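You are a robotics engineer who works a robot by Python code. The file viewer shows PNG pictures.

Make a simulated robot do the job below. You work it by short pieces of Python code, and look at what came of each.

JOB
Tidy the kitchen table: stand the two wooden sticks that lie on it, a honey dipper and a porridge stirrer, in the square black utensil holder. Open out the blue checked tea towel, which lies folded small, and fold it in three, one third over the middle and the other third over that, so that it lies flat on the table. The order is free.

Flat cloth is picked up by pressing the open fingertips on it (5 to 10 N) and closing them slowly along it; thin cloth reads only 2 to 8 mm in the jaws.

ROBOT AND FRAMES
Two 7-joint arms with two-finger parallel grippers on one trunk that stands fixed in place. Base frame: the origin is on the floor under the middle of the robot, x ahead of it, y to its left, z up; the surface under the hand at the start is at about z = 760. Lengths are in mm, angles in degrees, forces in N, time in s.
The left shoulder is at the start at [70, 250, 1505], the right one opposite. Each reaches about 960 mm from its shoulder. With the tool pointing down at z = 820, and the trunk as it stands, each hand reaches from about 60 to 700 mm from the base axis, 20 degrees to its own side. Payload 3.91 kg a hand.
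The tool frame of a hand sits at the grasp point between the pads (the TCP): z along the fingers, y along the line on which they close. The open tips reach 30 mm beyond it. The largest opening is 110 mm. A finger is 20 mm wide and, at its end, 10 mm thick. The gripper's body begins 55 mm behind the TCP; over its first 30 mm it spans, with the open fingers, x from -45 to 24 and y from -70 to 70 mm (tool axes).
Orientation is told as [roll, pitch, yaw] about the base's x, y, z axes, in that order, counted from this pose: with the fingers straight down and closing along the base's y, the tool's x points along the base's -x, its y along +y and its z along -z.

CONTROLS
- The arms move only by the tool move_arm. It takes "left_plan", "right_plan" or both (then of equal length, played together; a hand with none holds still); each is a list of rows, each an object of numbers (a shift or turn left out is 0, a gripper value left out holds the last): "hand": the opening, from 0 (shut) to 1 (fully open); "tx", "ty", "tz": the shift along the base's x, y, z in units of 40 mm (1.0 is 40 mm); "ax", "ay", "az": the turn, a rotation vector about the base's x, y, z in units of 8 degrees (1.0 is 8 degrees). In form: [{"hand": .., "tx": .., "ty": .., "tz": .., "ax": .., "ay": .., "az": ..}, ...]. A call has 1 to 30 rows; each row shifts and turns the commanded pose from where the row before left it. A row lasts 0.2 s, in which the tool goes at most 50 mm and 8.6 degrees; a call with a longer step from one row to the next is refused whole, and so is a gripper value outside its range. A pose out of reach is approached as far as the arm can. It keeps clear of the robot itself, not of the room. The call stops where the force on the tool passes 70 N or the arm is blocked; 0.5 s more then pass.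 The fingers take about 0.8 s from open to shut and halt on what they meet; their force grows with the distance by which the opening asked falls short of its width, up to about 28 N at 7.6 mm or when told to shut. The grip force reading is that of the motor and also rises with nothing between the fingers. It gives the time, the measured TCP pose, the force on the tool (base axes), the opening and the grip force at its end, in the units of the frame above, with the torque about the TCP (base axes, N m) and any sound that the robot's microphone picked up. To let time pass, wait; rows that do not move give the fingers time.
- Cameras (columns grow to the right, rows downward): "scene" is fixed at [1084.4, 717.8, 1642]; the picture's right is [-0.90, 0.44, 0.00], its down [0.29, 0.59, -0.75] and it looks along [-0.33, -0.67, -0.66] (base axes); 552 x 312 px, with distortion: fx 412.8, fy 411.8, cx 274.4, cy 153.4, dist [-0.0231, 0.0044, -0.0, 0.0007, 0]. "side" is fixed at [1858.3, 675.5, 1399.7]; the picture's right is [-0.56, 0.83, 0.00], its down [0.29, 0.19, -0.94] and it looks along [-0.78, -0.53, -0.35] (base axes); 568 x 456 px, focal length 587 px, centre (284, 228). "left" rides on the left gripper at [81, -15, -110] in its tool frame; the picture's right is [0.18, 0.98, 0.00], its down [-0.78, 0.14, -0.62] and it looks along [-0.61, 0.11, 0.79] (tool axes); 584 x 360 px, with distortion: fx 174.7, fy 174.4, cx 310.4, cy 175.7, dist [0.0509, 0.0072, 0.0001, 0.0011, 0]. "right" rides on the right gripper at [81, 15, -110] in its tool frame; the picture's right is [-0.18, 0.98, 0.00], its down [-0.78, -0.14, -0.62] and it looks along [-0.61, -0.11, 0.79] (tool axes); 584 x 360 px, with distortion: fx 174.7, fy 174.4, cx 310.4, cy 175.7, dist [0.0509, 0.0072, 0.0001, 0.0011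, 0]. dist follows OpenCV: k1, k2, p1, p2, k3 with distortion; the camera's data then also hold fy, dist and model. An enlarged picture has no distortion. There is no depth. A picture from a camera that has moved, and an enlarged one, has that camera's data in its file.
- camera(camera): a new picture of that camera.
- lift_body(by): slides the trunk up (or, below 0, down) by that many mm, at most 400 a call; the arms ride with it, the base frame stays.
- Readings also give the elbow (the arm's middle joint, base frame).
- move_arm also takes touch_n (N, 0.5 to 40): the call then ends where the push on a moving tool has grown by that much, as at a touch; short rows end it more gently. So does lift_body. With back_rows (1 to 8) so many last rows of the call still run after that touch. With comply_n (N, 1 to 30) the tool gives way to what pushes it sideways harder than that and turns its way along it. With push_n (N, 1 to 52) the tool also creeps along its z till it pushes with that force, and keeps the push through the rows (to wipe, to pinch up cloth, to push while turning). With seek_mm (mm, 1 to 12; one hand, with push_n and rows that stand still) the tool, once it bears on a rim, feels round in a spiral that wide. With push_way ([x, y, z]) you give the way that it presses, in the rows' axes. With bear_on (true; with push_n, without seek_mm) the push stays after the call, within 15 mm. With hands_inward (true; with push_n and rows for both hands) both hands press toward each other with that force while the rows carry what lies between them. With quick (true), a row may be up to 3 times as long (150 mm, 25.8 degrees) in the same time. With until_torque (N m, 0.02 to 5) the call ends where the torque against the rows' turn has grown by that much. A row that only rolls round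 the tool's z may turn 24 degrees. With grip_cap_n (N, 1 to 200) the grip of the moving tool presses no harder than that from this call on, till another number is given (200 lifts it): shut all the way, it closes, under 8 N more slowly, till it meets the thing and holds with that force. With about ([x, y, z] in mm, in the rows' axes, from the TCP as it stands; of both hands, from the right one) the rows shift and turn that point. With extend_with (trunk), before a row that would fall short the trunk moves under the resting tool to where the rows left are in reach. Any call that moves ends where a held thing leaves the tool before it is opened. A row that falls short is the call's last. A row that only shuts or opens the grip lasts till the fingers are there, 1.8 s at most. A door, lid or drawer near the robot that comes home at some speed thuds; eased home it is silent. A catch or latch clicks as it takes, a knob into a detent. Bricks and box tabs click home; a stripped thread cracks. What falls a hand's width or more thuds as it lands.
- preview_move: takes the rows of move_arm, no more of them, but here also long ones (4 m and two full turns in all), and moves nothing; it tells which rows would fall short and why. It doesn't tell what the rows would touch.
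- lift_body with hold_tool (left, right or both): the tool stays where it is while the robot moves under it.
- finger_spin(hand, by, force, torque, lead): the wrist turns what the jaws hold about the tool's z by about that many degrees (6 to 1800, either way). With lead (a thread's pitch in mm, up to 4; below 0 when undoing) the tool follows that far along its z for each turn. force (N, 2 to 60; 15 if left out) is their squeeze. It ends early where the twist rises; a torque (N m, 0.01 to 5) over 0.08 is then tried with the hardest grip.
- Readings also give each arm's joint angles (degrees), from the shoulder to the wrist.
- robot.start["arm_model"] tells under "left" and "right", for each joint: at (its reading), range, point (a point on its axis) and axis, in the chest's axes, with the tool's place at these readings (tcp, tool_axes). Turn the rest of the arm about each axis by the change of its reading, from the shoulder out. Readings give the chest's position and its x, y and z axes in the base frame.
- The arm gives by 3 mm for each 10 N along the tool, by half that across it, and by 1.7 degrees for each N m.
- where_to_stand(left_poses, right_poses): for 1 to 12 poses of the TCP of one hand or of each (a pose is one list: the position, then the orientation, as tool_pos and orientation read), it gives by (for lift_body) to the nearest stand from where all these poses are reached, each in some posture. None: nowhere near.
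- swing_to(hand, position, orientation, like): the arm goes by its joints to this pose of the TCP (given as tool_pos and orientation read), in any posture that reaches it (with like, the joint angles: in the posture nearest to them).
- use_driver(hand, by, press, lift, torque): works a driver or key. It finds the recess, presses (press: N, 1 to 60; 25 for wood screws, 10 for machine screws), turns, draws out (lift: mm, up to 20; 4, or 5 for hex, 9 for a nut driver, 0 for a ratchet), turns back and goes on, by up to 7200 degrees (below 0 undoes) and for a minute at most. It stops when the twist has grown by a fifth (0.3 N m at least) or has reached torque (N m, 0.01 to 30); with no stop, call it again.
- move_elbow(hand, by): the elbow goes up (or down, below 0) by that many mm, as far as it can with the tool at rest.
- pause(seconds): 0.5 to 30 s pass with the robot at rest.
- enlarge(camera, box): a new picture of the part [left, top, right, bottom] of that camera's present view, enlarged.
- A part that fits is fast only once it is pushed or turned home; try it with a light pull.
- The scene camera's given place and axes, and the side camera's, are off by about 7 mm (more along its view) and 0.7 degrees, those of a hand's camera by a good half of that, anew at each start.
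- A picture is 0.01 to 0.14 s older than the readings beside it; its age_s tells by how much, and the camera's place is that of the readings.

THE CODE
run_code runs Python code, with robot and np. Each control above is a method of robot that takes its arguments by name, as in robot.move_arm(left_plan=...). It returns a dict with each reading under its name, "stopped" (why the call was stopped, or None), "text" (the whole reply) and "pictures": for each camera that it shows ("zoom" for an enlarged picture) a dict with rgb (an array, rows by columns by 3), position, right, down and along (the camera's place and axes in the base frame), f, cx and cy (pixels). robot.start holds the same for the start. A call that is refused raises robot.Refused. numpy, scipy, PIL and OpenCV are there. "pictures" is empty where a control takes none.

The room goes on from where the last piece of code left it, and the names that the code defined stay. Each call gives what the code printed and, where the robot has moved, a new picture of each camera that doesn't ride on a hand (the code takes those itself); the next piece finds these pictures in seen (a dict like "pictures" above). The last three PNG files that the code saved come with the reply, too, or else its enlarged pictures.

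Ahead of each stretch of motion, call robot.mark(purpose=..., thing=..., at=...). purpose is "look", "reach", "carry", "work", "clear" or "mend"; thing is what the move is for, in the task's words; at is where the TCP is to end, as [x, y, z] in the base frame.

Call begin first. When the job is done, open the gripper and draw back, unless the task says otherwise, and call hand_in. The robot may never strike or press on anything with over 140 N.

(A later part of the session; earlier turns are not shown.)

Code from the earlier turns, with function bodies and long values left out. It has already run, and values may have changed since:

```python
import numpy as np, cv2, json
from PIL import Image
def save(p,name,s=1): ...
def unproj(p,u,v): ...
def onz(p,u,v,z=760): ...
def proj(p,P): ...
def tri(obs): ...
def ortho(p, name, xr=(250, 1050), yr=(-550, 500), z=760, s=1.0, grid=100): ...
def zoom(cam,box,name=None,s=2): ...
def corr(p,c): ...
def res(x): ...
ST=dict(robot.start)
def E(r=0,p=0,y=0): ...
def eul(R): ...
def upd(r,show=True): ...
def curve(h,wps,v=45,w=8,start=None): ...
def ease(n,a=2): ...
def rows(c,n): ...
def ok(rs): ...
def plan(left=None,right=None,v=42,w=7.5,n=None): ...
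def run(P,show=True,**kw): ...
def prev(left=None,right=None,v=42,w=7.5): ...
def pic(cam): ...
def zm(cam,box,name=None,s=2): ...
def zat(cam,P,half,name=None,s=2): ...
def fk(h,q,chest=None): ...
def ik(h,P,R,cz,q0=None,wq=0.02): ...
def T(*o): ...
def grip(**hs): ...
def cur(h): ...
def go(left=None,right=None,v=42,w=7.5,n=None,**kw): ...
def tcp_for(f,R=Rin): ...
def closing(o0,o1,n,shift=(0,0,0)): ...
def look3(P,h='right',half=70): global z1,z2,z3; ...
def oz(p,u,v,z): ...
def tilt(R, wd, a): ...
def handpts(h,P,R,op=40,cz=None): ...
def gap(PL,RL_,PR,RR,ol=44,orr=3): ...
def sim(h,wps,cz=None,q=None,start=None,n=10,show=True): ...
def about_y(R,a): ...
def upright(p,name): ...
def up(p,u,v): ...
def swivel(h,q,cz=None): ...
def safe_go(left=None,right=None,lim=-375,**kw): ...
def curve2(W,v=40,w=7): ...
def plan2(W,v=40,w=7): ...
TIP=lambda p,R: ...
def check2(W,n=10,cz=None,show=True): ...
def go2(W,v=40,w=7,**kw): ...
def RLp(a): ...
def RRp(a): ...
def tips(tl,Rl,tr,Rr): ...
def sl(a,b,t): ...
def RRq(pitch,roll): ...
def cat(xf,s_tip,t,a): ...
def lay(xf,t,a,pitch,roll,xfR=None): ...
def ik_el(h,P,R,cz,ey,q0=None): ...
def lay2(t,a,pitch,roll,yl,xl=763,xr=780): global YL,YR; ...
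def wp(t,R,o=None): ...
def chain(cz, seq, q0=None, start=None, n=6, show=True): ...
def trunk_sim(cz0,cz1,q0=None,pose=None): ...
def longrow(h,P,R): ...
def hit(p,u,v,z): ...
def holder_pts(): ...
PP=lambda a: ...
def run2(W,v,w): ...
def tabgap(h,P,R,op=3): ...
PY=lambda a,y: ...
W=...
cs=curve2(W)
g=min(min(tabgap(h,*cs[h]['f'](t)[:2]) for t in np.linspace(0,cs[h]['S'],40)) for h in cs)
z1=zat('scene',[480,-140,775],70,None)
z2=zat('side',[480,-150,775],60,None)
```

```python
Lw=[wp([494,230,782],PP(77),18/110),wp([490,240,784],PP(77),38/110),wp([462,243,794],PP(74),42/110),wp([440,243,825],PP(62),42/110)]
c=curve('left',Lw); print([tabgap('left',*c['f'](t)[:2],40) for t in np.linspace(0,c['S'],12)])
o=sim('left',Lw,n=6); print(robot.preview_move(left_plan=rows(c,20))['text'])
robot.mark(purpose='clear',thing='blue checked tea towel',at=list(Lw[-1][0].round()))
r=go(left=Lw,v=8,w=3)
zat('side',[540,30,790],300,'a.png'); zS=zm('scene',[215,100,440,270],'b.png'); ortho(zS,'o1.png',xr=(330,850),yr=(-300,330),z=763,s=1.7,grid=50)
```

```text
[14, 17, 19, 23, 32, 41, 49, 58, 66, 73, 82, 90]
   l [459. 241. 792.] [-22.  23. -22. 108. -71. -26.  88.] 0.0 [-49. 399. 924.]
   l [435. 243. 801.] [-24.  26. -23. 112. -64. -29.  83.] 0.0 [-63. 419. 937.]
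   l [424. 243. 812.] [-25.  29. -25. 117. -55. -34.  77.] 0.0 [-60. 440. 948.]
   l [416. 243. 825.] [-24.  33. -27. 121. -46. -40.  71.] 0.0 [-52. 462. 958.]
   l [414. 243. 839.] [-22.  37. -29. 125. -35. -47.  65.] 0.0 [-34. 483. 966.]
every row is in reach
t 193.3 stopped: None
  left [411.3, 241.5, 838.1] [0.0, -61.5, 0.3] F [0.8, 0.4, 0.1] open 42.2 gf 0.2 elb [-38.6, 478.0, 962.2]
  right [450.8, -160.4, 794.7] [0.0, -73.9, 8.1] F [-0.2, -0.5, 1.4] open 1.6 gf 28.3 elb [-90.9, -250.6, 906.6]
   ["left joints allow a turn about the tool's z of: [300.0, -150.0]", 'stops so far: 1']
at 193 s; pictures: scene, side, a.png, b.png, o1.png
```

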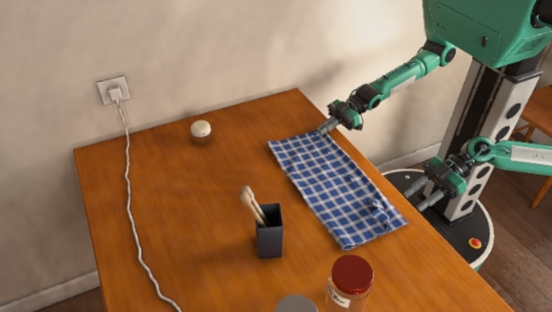

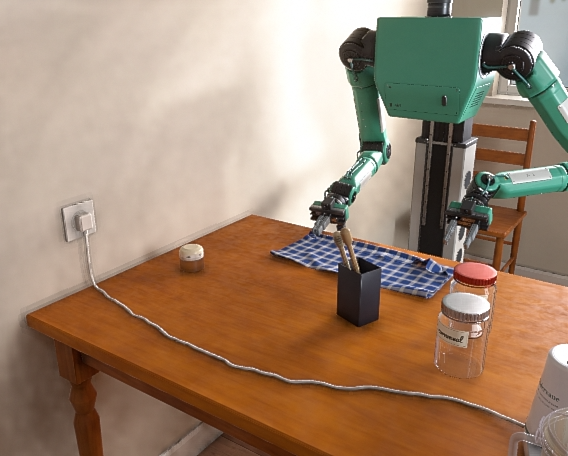

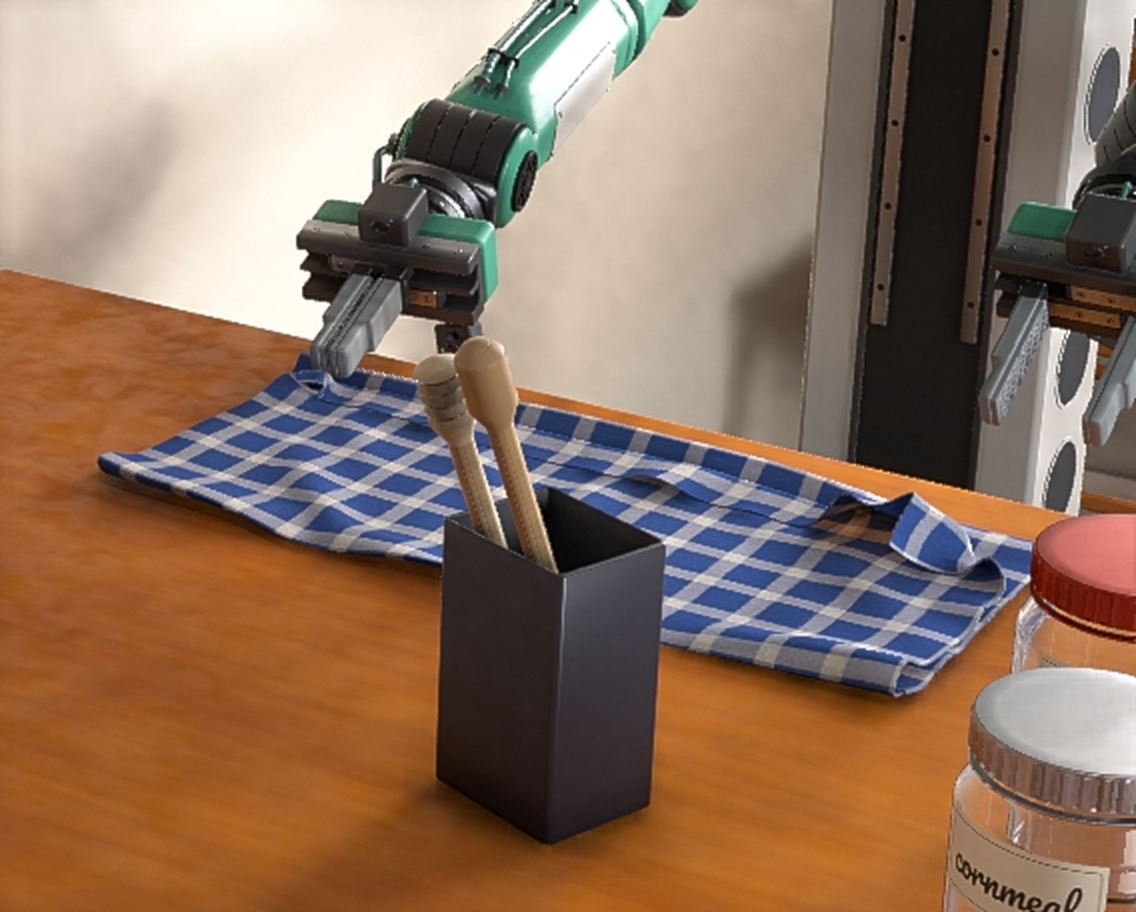

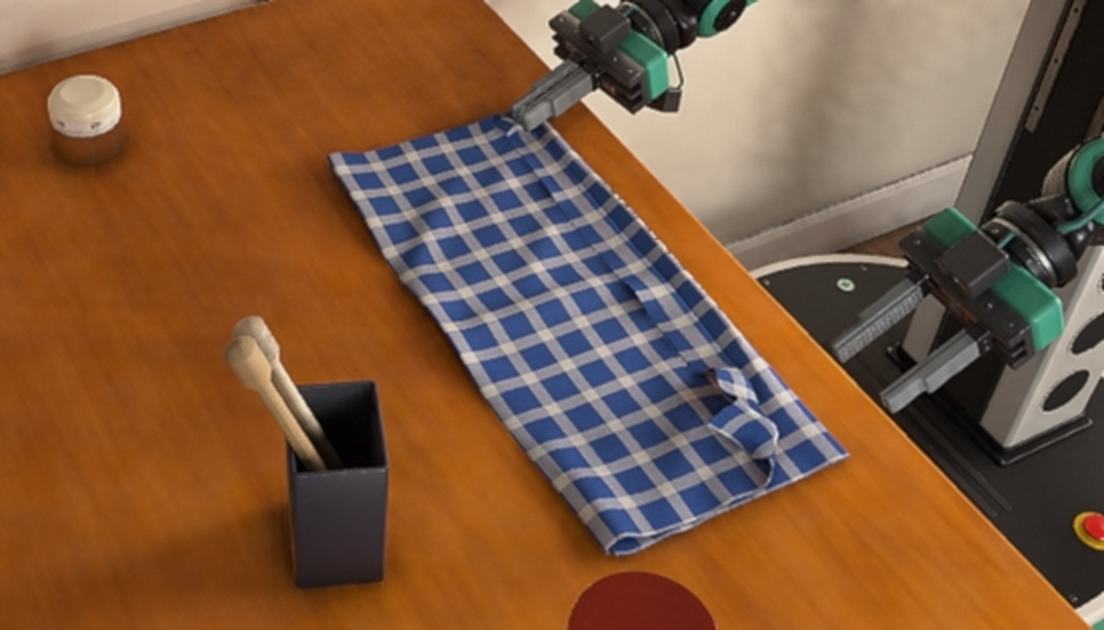

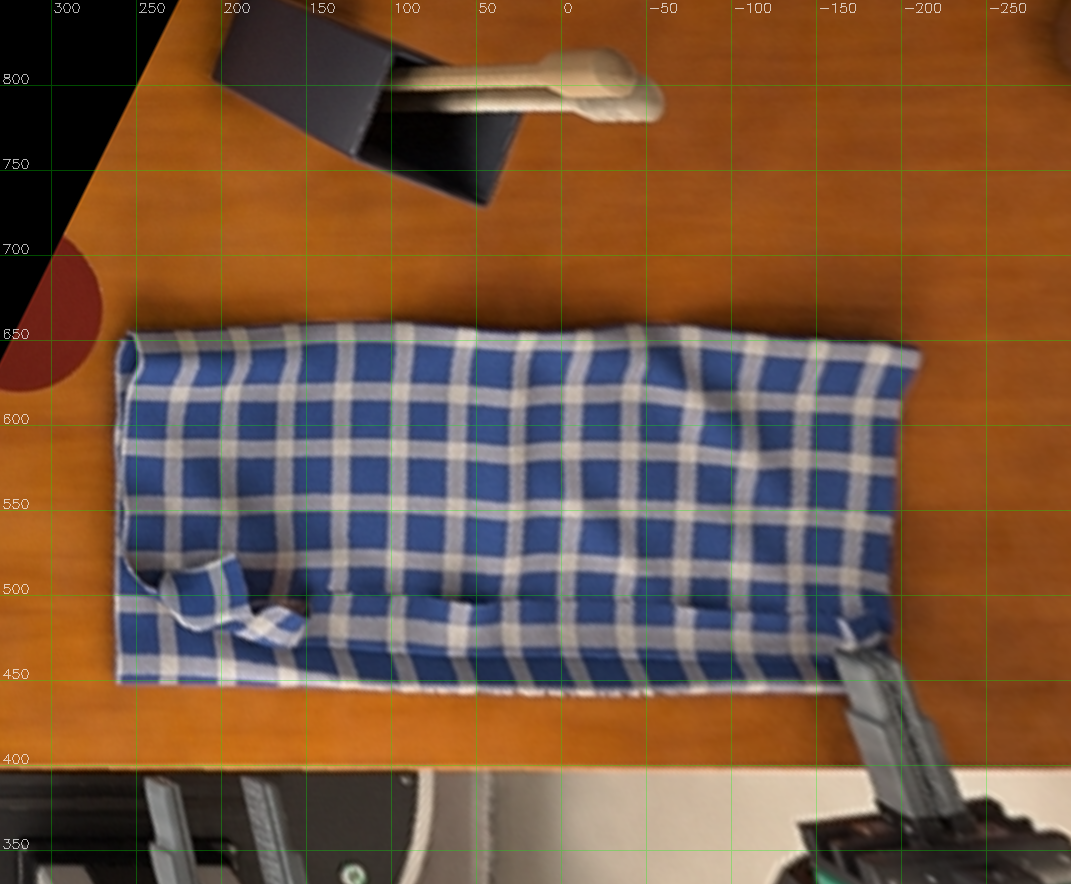

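```python
Rw=[wp([477,-155,795],PY(74,8)),wp([465,-155,801],PY(74,8)),wp([450,-155,796],PY(74,8))]
o=sim('right',Rw,n=5); c=curve('right',Rw); print(robot.preview_move(right_plan=rows(c,10))['text'])
robot.mark(purpose='mend',thing='blue checked tea towel',at=list(Rw[-1][0].round()))
r=safe_go(right=Rw,v=6,w=3)
zat('side',[500,-60,790],170,'a.png'); zat('scene',[500,-60,770],190,'b.png'); zS=zm('scene',[215,100,440,270]); ortho(zS,'o1.png',xr=(380,700),yr=(-260,310),z=763,s=2,grid=50)
```

```text
r [ 449. -159.  803.] [-27.   0. -10. 111. -13. -11.   9.] 0.0 [ -93. -248.  910.]
   r [ 440. -159.  809.] [-28.   0. -10. 113. -13. -11.   9.] 0.0 [-102. -248.  914.]
   r [ 431. -159.  809.] [-30.   0. -10. 113. -13. -10.   9.] 0.0 [-111. -247.  919.]
   r [ 421. -159.  804.] [-31.  -0. -10. 113. -14.  -9.   9.] 0.0 [-119. -245.  923.]
every row is in reach
sim elbow y min -248.0 end [-31.  -0. -10. 113. -14.  -9.   9.] [-119. -245.  923.] err 0.0
t 196.2 stopped: None
  left [410.9, 241.7, 838.2] [0.0, -61.5, 0.3] F [-0.3, -0.8, 0.4] open 42.2 gf 0.1 elb [-38.6, 478.0, 962.2]
  right [423.8, -160.4, 802.9] [-0.1, -74.0, 8.2] F [0.8, 0.8, 0.4] open 1.6 gf 27.7 elb [-119.5, -248.2, 922.3]
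   ["right joints allow a turn about the tool's z of: [110.0, -270.0]", 'stops so far: 1']
at 196 s; pictures: scene, side, a.png, b.png, o1.png
```

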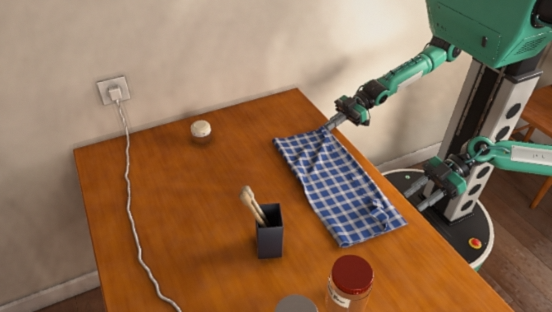

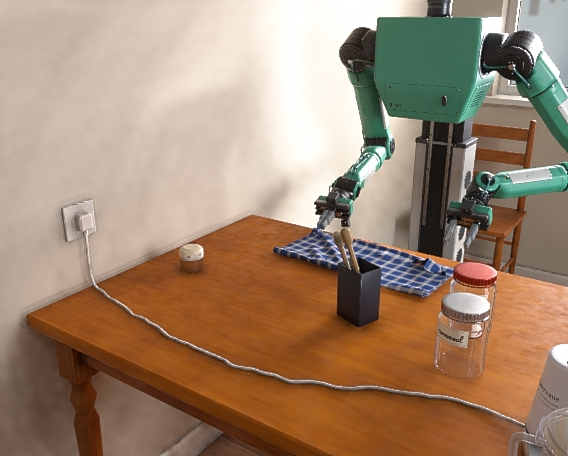

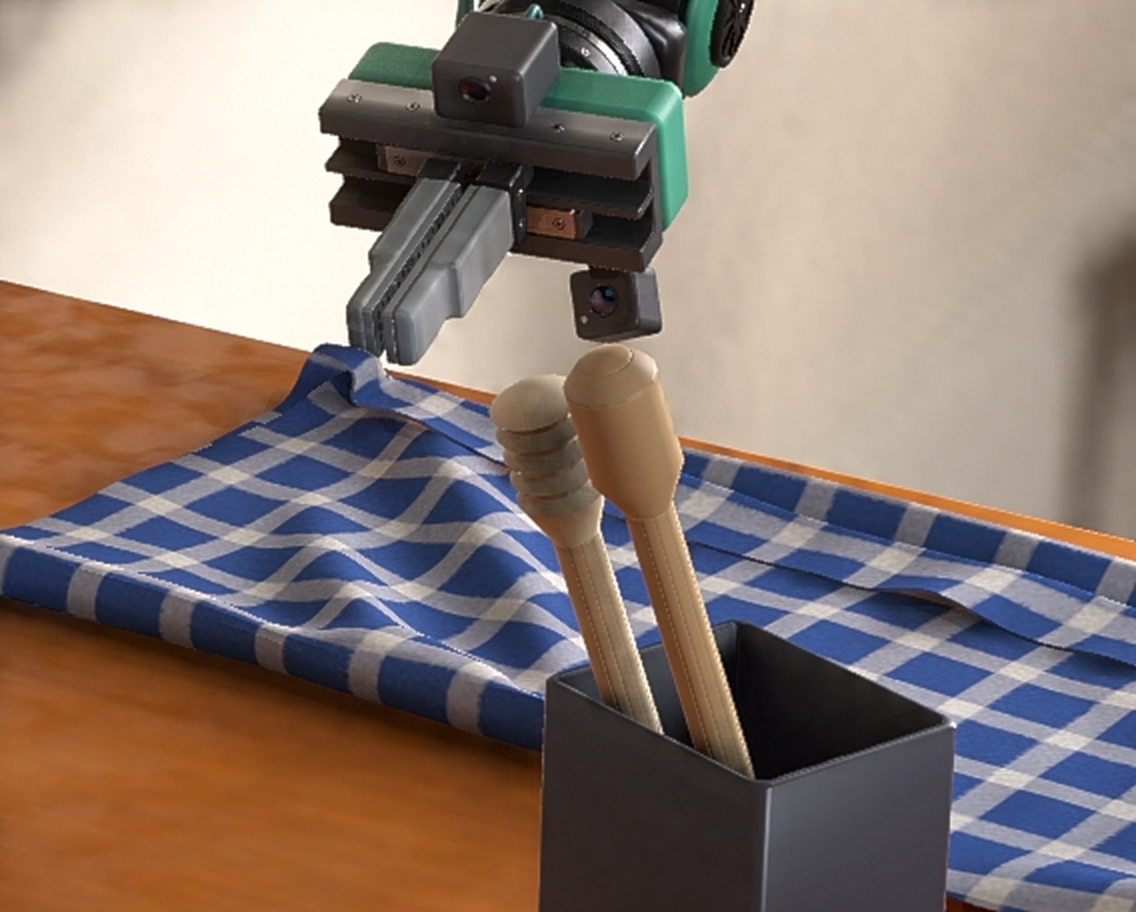

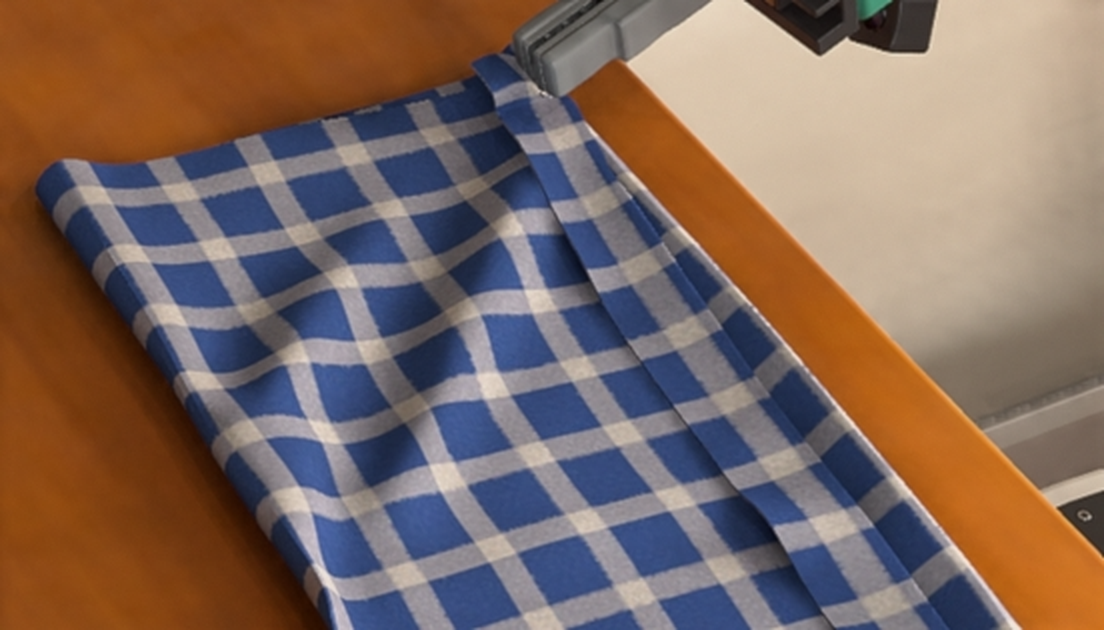

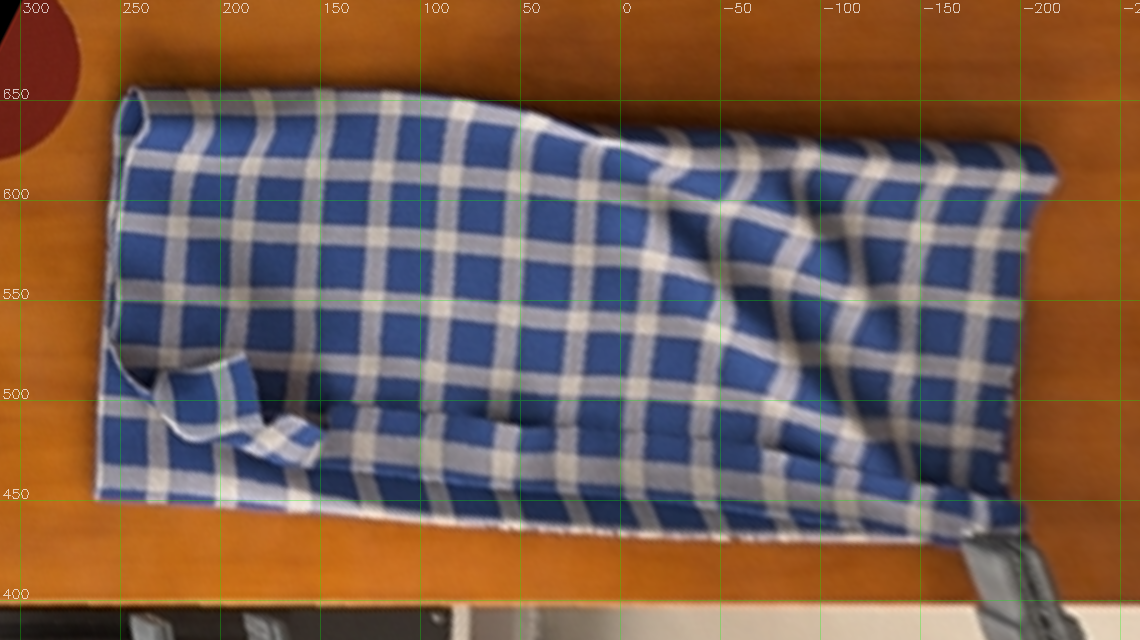

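```python
zA=zat('scene',[500,200,775],65,'a.png'); zB=zat('side',[500,200,775],65,'b.png'); zC=zat('left',[490,200,772],80,'c.png')
print(zA['rgb'].shape,zB['rgb'].shape,zC['rgb'].shape)
```

```text
(315, 552, 3) (456, 568, 3) (359, 584, 3)
at 196 s; pictures: a.png, b.png, c.png
```

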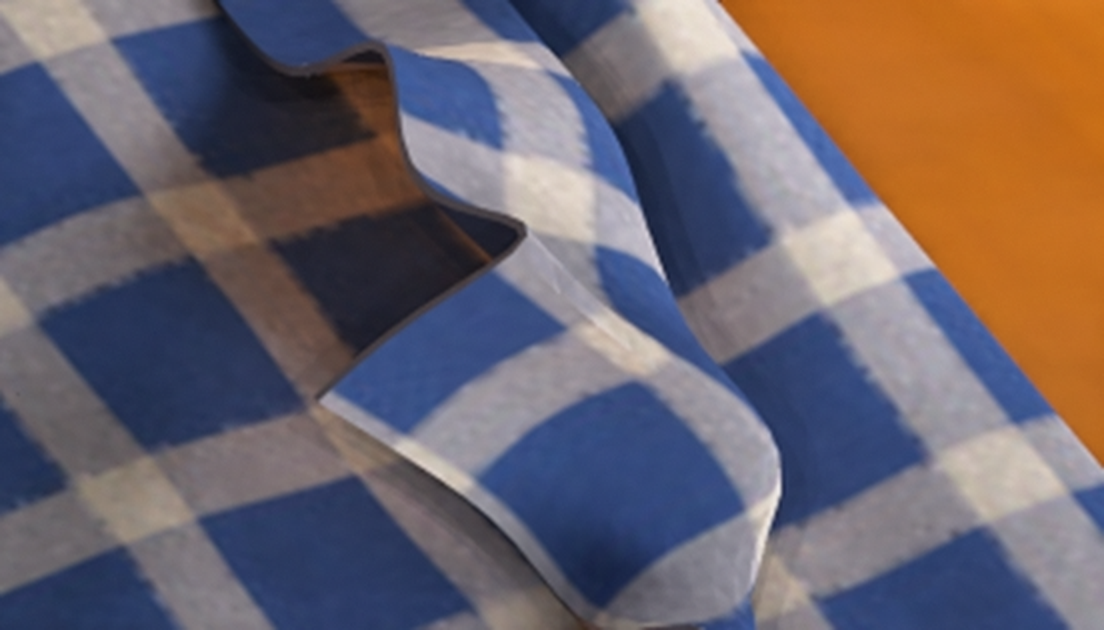

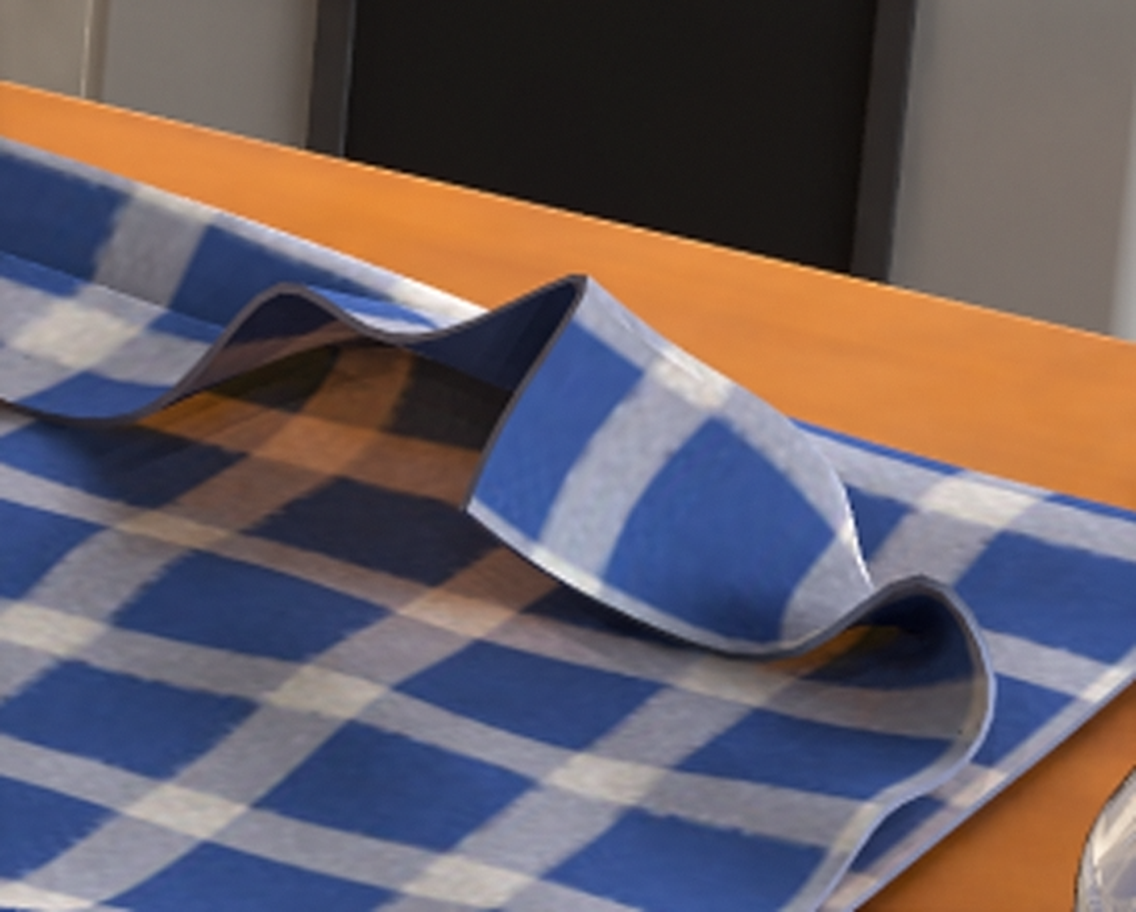

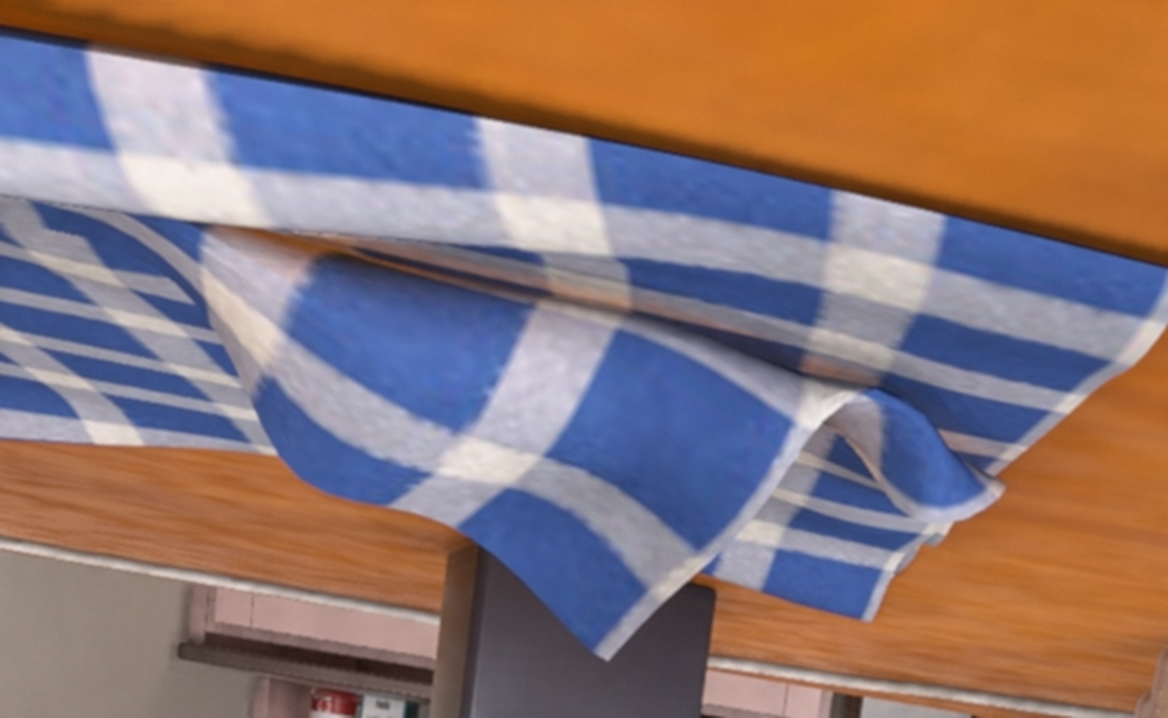

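```python
print('apex',T((zA,525,228),(zB,583,277),(zC,607,658)), T((zA,525,228),(zB,583,277)))
print('tip',T((zA,318,400),(zB,468,510)))
print('apex stripe1',T((zA,622,345),(zB,692,378),(zC,682,575)))
print('side stripe1',T((zA,432,465),(zB,565,575)))
print('side stripe2',T((zA,610,622),(zB,790,655)))
print('apex stripe2',T((zA,770,490),(zB,845,520),(zC,815,410)))
print('edge 3rd stripe',T((zA,410,165),(zB,410,340),(zC,430,515)))
print('edge hump',T((zA,383,48),(zB,290,287),(zC,310,485)))
print('edge down',T((zA,290,72),(zB,110,420)))
```

```text
apex (array([515.25972972, 204.10144519, 805.05645155]), [array([-0.6,  2.8]), array([-0.7, -4.4]), array([ 0.2, -1.7])]) (array([513.88226365, 203.33817387, 803.69386262]), [array([1.3, 2.4]), array([-2.2, -1.5])])
tip (array([536.46027485, 200.92102669, 783.48822355]), [array([0.9, 1.9]), array([-1.7, -1.2])])
apex stripe1 (array([507.20107029, 214.28703091, 792.61387158]), [array([-1.7, -0.1]), array([-1.8, -4.7]), array([ 3.4, -2.8])])
side stripe1 (array([523.56313391, 207.80861032, 772.59450982]), [array([1.1, 2. ]), array([-1.9, -1.3])])
side stripe2 (array([514.59026282, 230.72286399, 765.40285622]), [array([1., 2.]), array([-1.8, -1.2])])
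apex stripe2 (array([491.82062275, 227.9163383 , 772.67845181]), [array([0.7, 3.3]), array([-1.3, -2.7]), array([-0.7, -0.5])])
edge 3rd stripe (array([509.71964895, 181.05084762, 790.08998825]), [array([ 3.3, -0.4]), array([-9.4, -5.1]), array([ 7.4, -2.8])])
edge hump (array([503.01076004, 165.71989213, 790.28192756]), [array([0.4, 2.3]), array([-2.7, -4.7]), array([ 1.7, -2.1])])
edge down (array([497.20861044, 145.31434682, 764.82610564]), [array([-2.8, -4.3]), array([4.4, 3.3])])
at 196 s; pictures: none, as the robot has not moved
```

```python
RG=E(0,0,-31)
Lw=[wp([485,222,838],E(0,0,-14)*E(0,-32,0),32/110),wp([528,205,832],E(0,0,-29)*E(0,-4,0),25/110),wp([534,201.5,812],RG,24/110)]
o=sim('left',Lw,n=6); c=curve('left',Lw); print(robot.preview_move(left_plan=rows(c,20))['text'],[tabgap('left',*c['f'](t)[:2],30) for t in np.linspace(0,c['S'],8)])
robot.mark(purpose='mend',thing='blue checked tea towel',at=[534,201.5,803])
r=go(left=Lw,v=22,w=7)
zC=zat('left',[530,203,790],50,'c.png'); zA=zat('scene',[525,200,790],65,'a.png'); zB=zat('side',[525,200,790],65,'b.png')
```

```text
l [436. 236. 853.] [-10.  43. -33. 128.  -8. -58.  51.] 0.0 [ 35. 515. 977.]
   l [460. 229. 863.] [  2.  44. -35. 127.  14. -69.  40.] 0.0 [ 99. 522. 983.]
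   l [485. 221. 863.] [ 13.  42. -37. 121.  30. -80.  30.] 0.0 [154. 508. 981.]
   l [510. 213. 863.] [ 23.  37. -40. 112.  39. -91.  21.] 0.0 [211. 483. 982.]
   l [534. 202. 842.] [  31.   31.  -45.  100.   43. -100.   13.] 0.0 [260. 446. 983.]
every row is in reach [90, 105, 119, 129, 133, 136, 138, 120]
t 199.3 stopped: None
  left [536.7, 201.7, 843.0] [0.0, -0.2, -31.1] F [-0.1, -0.1, 0.2] open 24.3 gf 0.0 elb [267.9, 457.5, 992.9]
  right [423.8, -160.9, 802.6] [0.0, -73.9, 8.1] F [0.5, 0.8, 1.1] open 1.6 gf 28.0 elb [-115.5, -247.7, 923.7]
   ["left joints allow a turn about the tool's z of: [200.0, -200.0]", 'stops so far: 1']
at 199 s; pictures: scene, side, c.png, a.png, b.png
```

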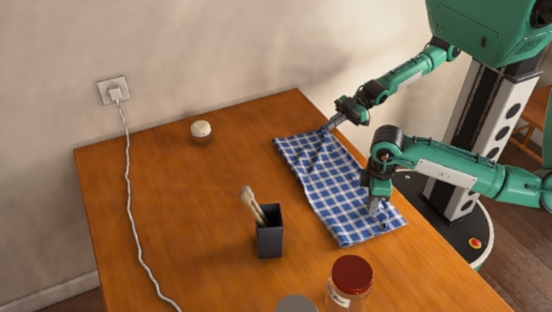

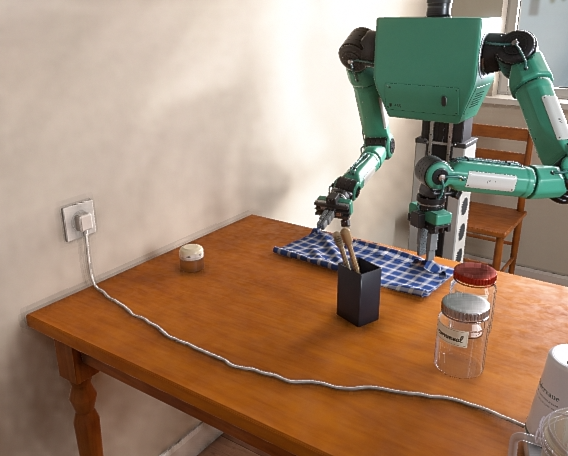

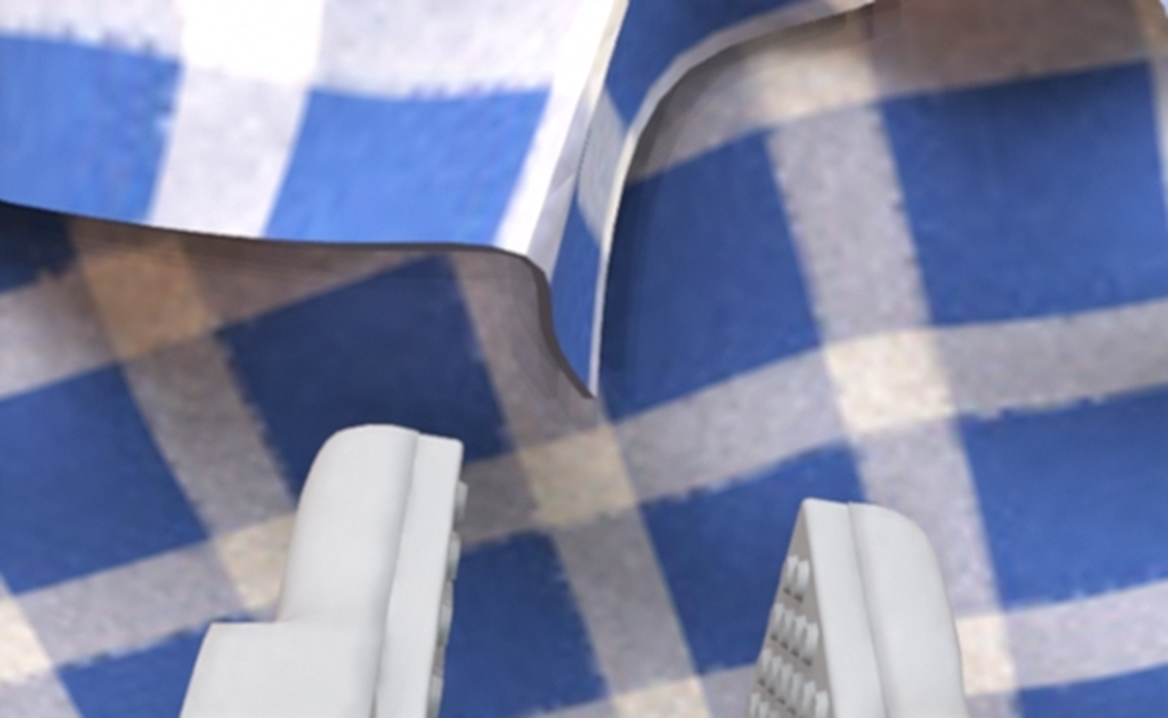

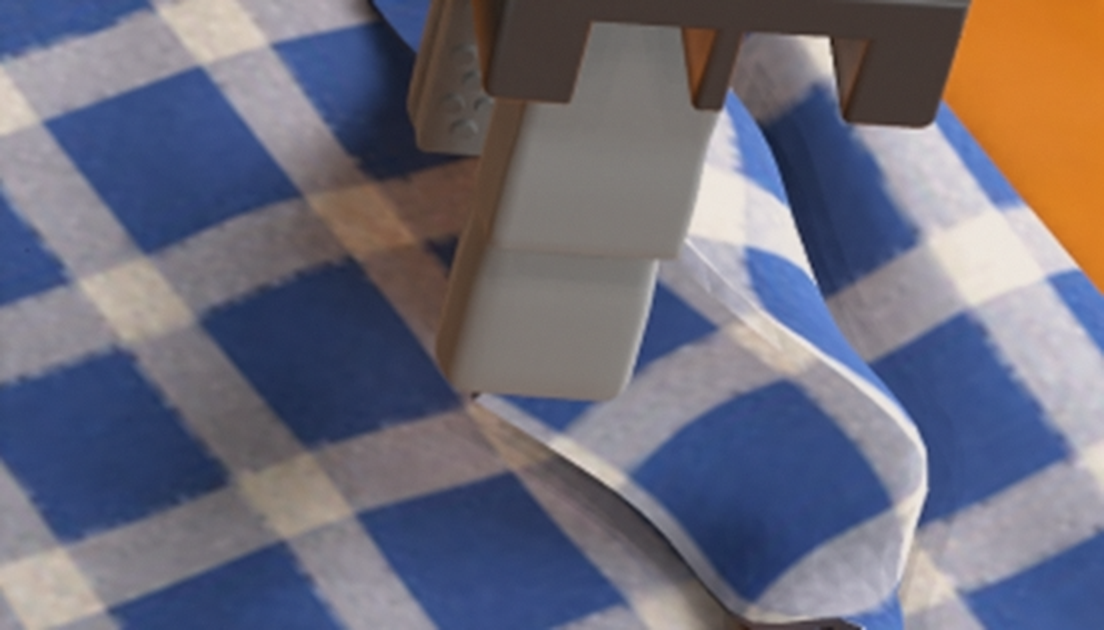

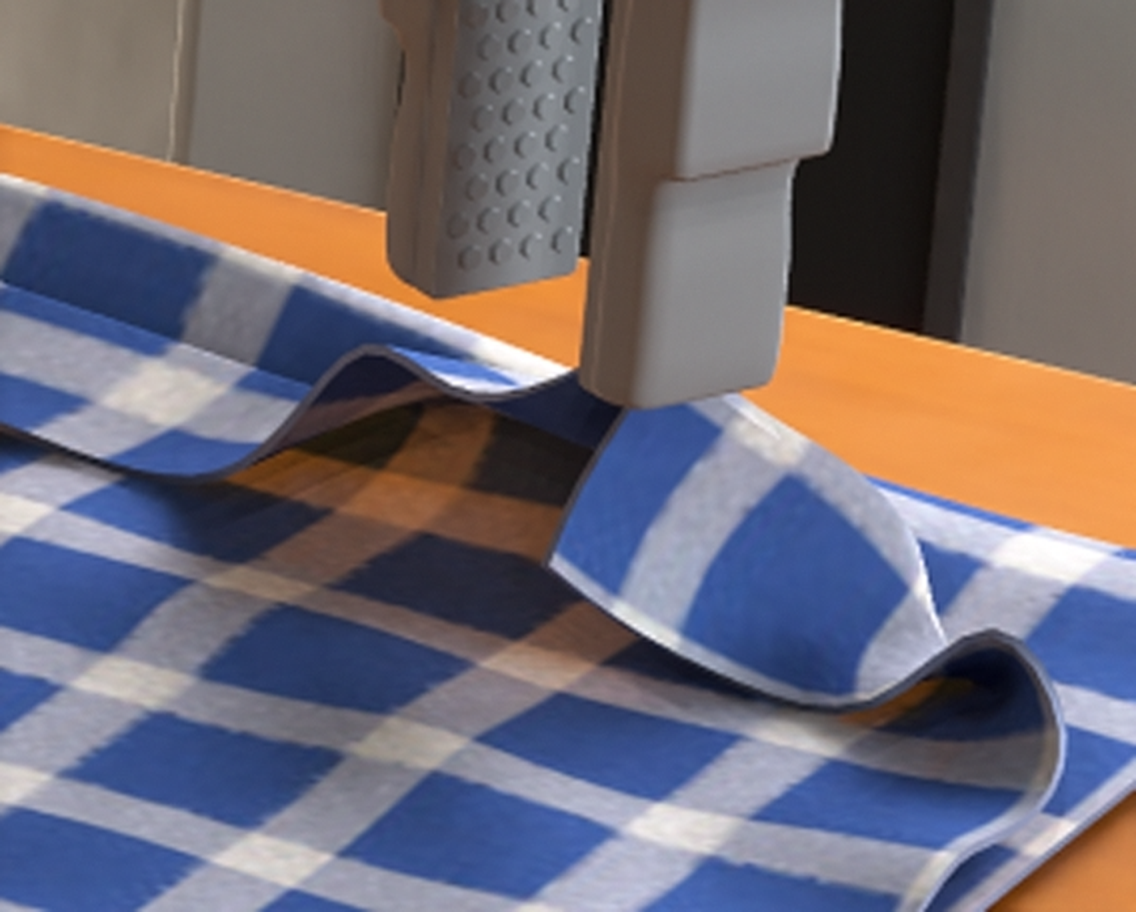

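```python
tp=T((zA,474,396),(zB,552,563),(zC,593,396)); print(tp)
print('side stripe1',T((zA,585,458),(zB,650,628),(zC,617,195)))
print('finger inner far corner (pred)', np.array(ST['left_tool_pos'])+E(*ST['left_orientation']).apply([10,-12.15,-30]), 'uv',proj(zB,np.array([np.array(ST['left_tool_pos'])+E(*ST['left_orientation']).apply([10,-12.15,-30])]))*2)
for a in(-10,):
  for b in(-12.15,12.15): print(proj(zC,np.array([np.array(ST['left_tool_pos'])+E(*ST['left_orientation']).apply([a,b,-30])]))*2)
```

```text
(array([535.981196  , 200.80610279, 783.48151954]), [array([2.4, 1.8]), array([-2.6, -0.6]), array([0.3, 1. ])])
side stripe1 (array([523.44808236, 207.92071408, 772.93083972]), [array([2.3, 3.1]), array([-3.8, -2. ]), array([0.6, 0.1])])
finger inner far corner (pred) [539.07640663 186.07696197 813.03508928] uv [[430.47125781 296.96221195]]
[[462.58783303 436.55948467]]
[[786.9634895  488.96475896]]
at 199 s; pictures: none, as the robot has not moved
```

```python
robot.mark(purpose='mend',thing='blue checked tea towel',at=[533,203,803])
r=go(left=[wp([532,202,792],RG),wp([530.5,203.5,772.5],RG)],v=10)
print(TIP(np.array(ST['left_tool_pos']),E(*ST['left_orientation'])))
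zB=zat('side',[525,200,790],65,'a.png')
if not r['stopped']:
    r=run({'left_plan':closing(24,0,4)+[dict(hand=0.0)]})
zC=zat('left',[530,203,780],55,'c.png'); zB=zat('side',[525,200,790],65,'b.png')
```

```text
t 200.8 stopped: None
  left [530.9, 203.3, 802.6] [0.0, -0.4, -31.0] F [0.2, -0.1, 0.5] open 24.3 gf 0.0 elb [254.3, 453.3, 982.7]
  right [423.9, -160.8, 802.6] [0.0, -73.9, 8.1] F [0.9, 0.5, 0.5] open 1.6 gf 28.2 elb [-118.1, -250.4, 921.4]
   ["left joints allow a turn about the tool's z of: [200.0, -200.0]", 'stops so far: 1']
[531.07952324 203.19213155 772.60073108]
t 202.8 stopped: None
  left [531.2, 203.6, 802.5] [-0.2, -0.2, -30.9] F [0.3, 0.0, 0.0] open 0.9 gf 28.1 elb [254.8, 450.8, 984.2]
  right [423.9, -160.9, 802.5] [0.0, -73.9, 8.1] F [0.8, 0.4, 0.0] open 1.6 gf 27.9 elb [-118.1, -250.4, 921.4]
   ["left joints allow a turn about the tool's z of: [200.0, -200.0]", 'stops so far: 1']
at 203 s; pictures: scene, side, a.png, c.png, b.png
```

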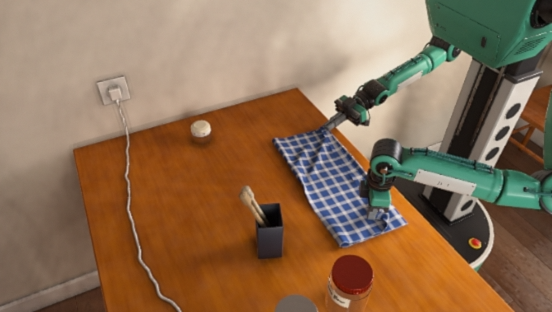

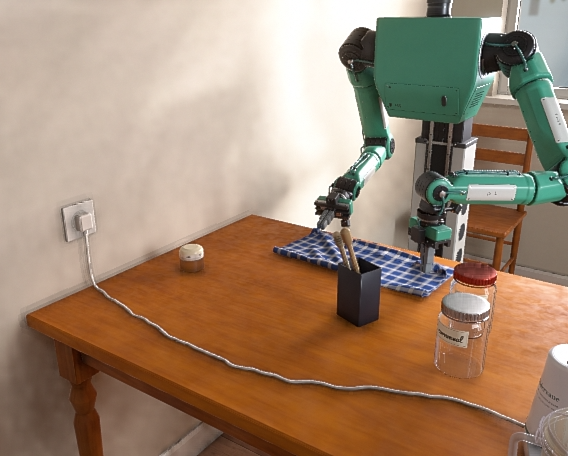

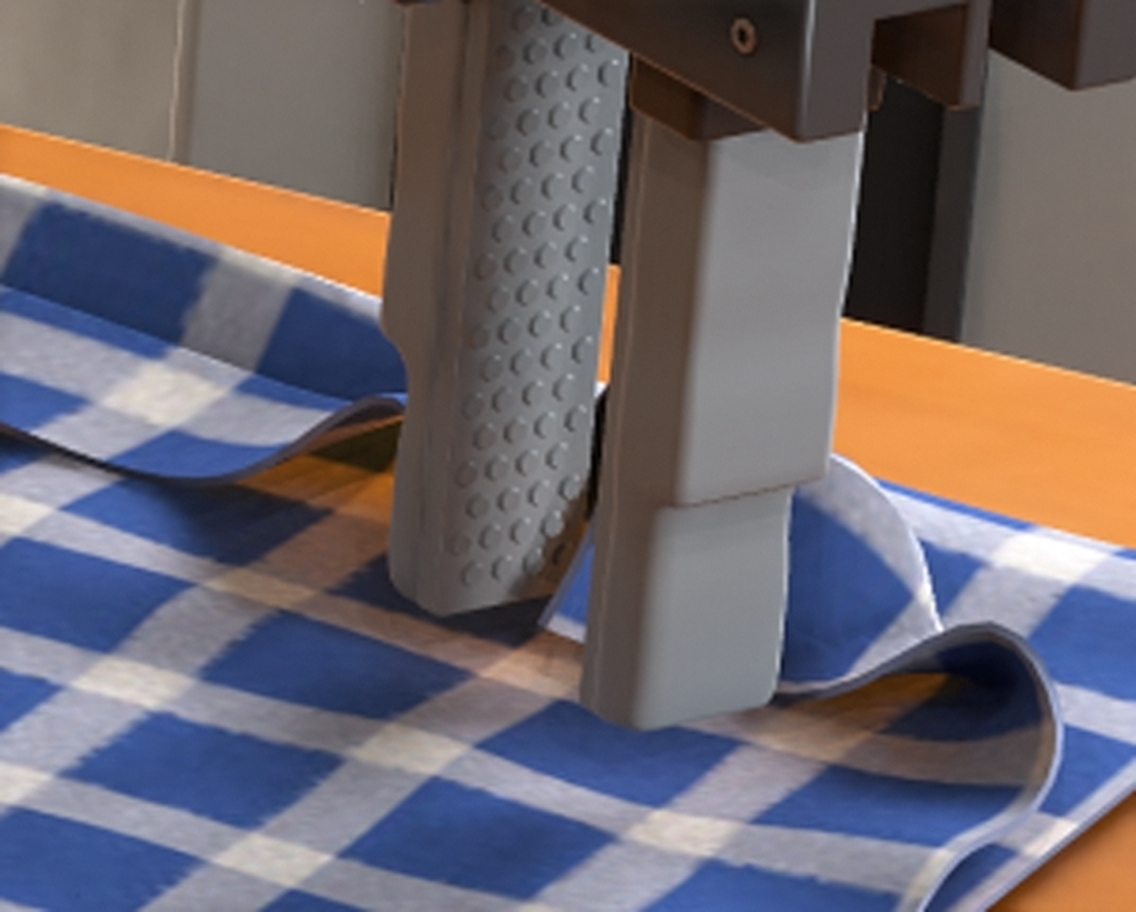

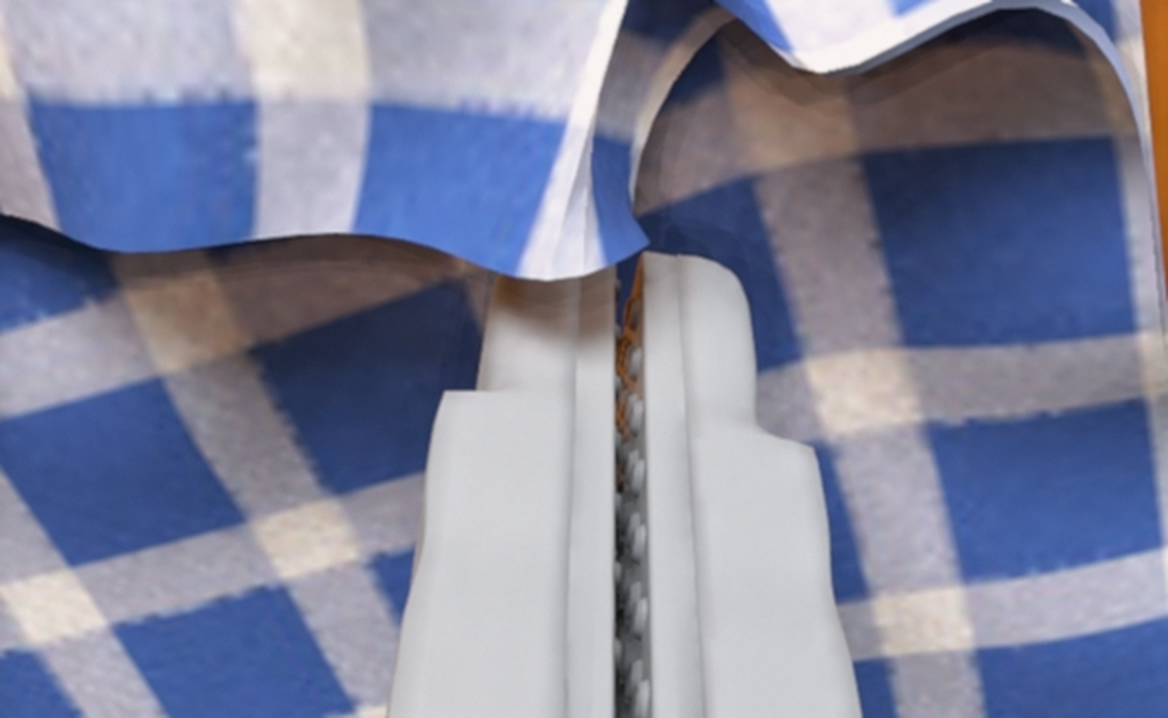

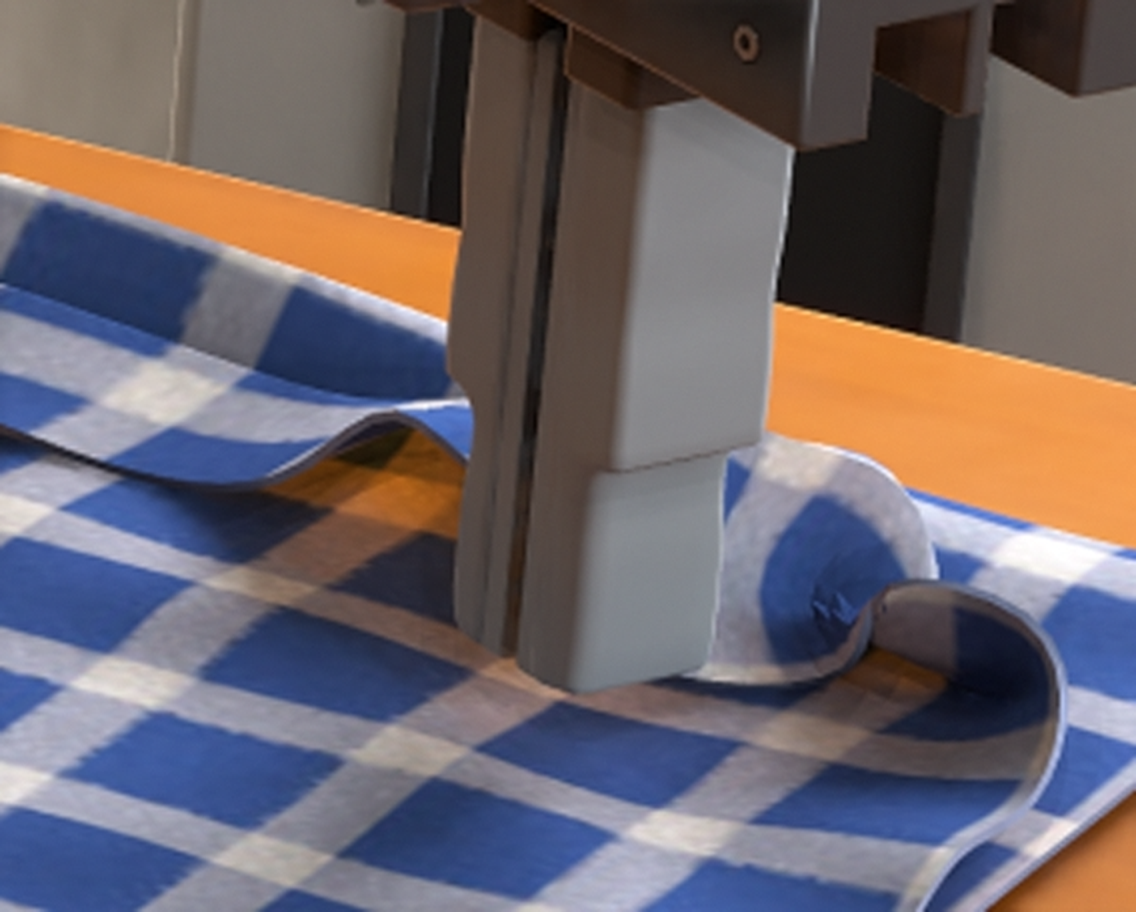

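```python
robot.mark(purpose='mend',thing='blue checked tea towel',at=[532,215,828])
r=go(left=[wp([531,214,798],E(0,0,-18))],v=8,w=4)
zC=zat('left',[530,210,790],60,'c.png'); zB=zat('side',[525,200,790],65,'b.png'); zA=zat('scene',[525,200,790],65,'a.png')
```

```text
t 204.3 stopped: None
  left [529.8, 215.4, 826.9] [-0.1, -0.2, -18.1] F [-0.3, 1.0, -0.7] open 0.9 gf 28.0 elb [249.1, 455.1, 981.1]
  right [423.9, -160.9, 802.5] [0.0, -73.9, 8.1] F [0.5, 0.2, 0.4] open 1.6 gf 27.8 elb [-118.1, -250.4, 921.4]
   ["left joints allow a turn about the tool's z of: [210.0, -190.0]", 'stops so far: 1']
at 204 s; pictures: scene, side, c.png, b.png, a.png
```

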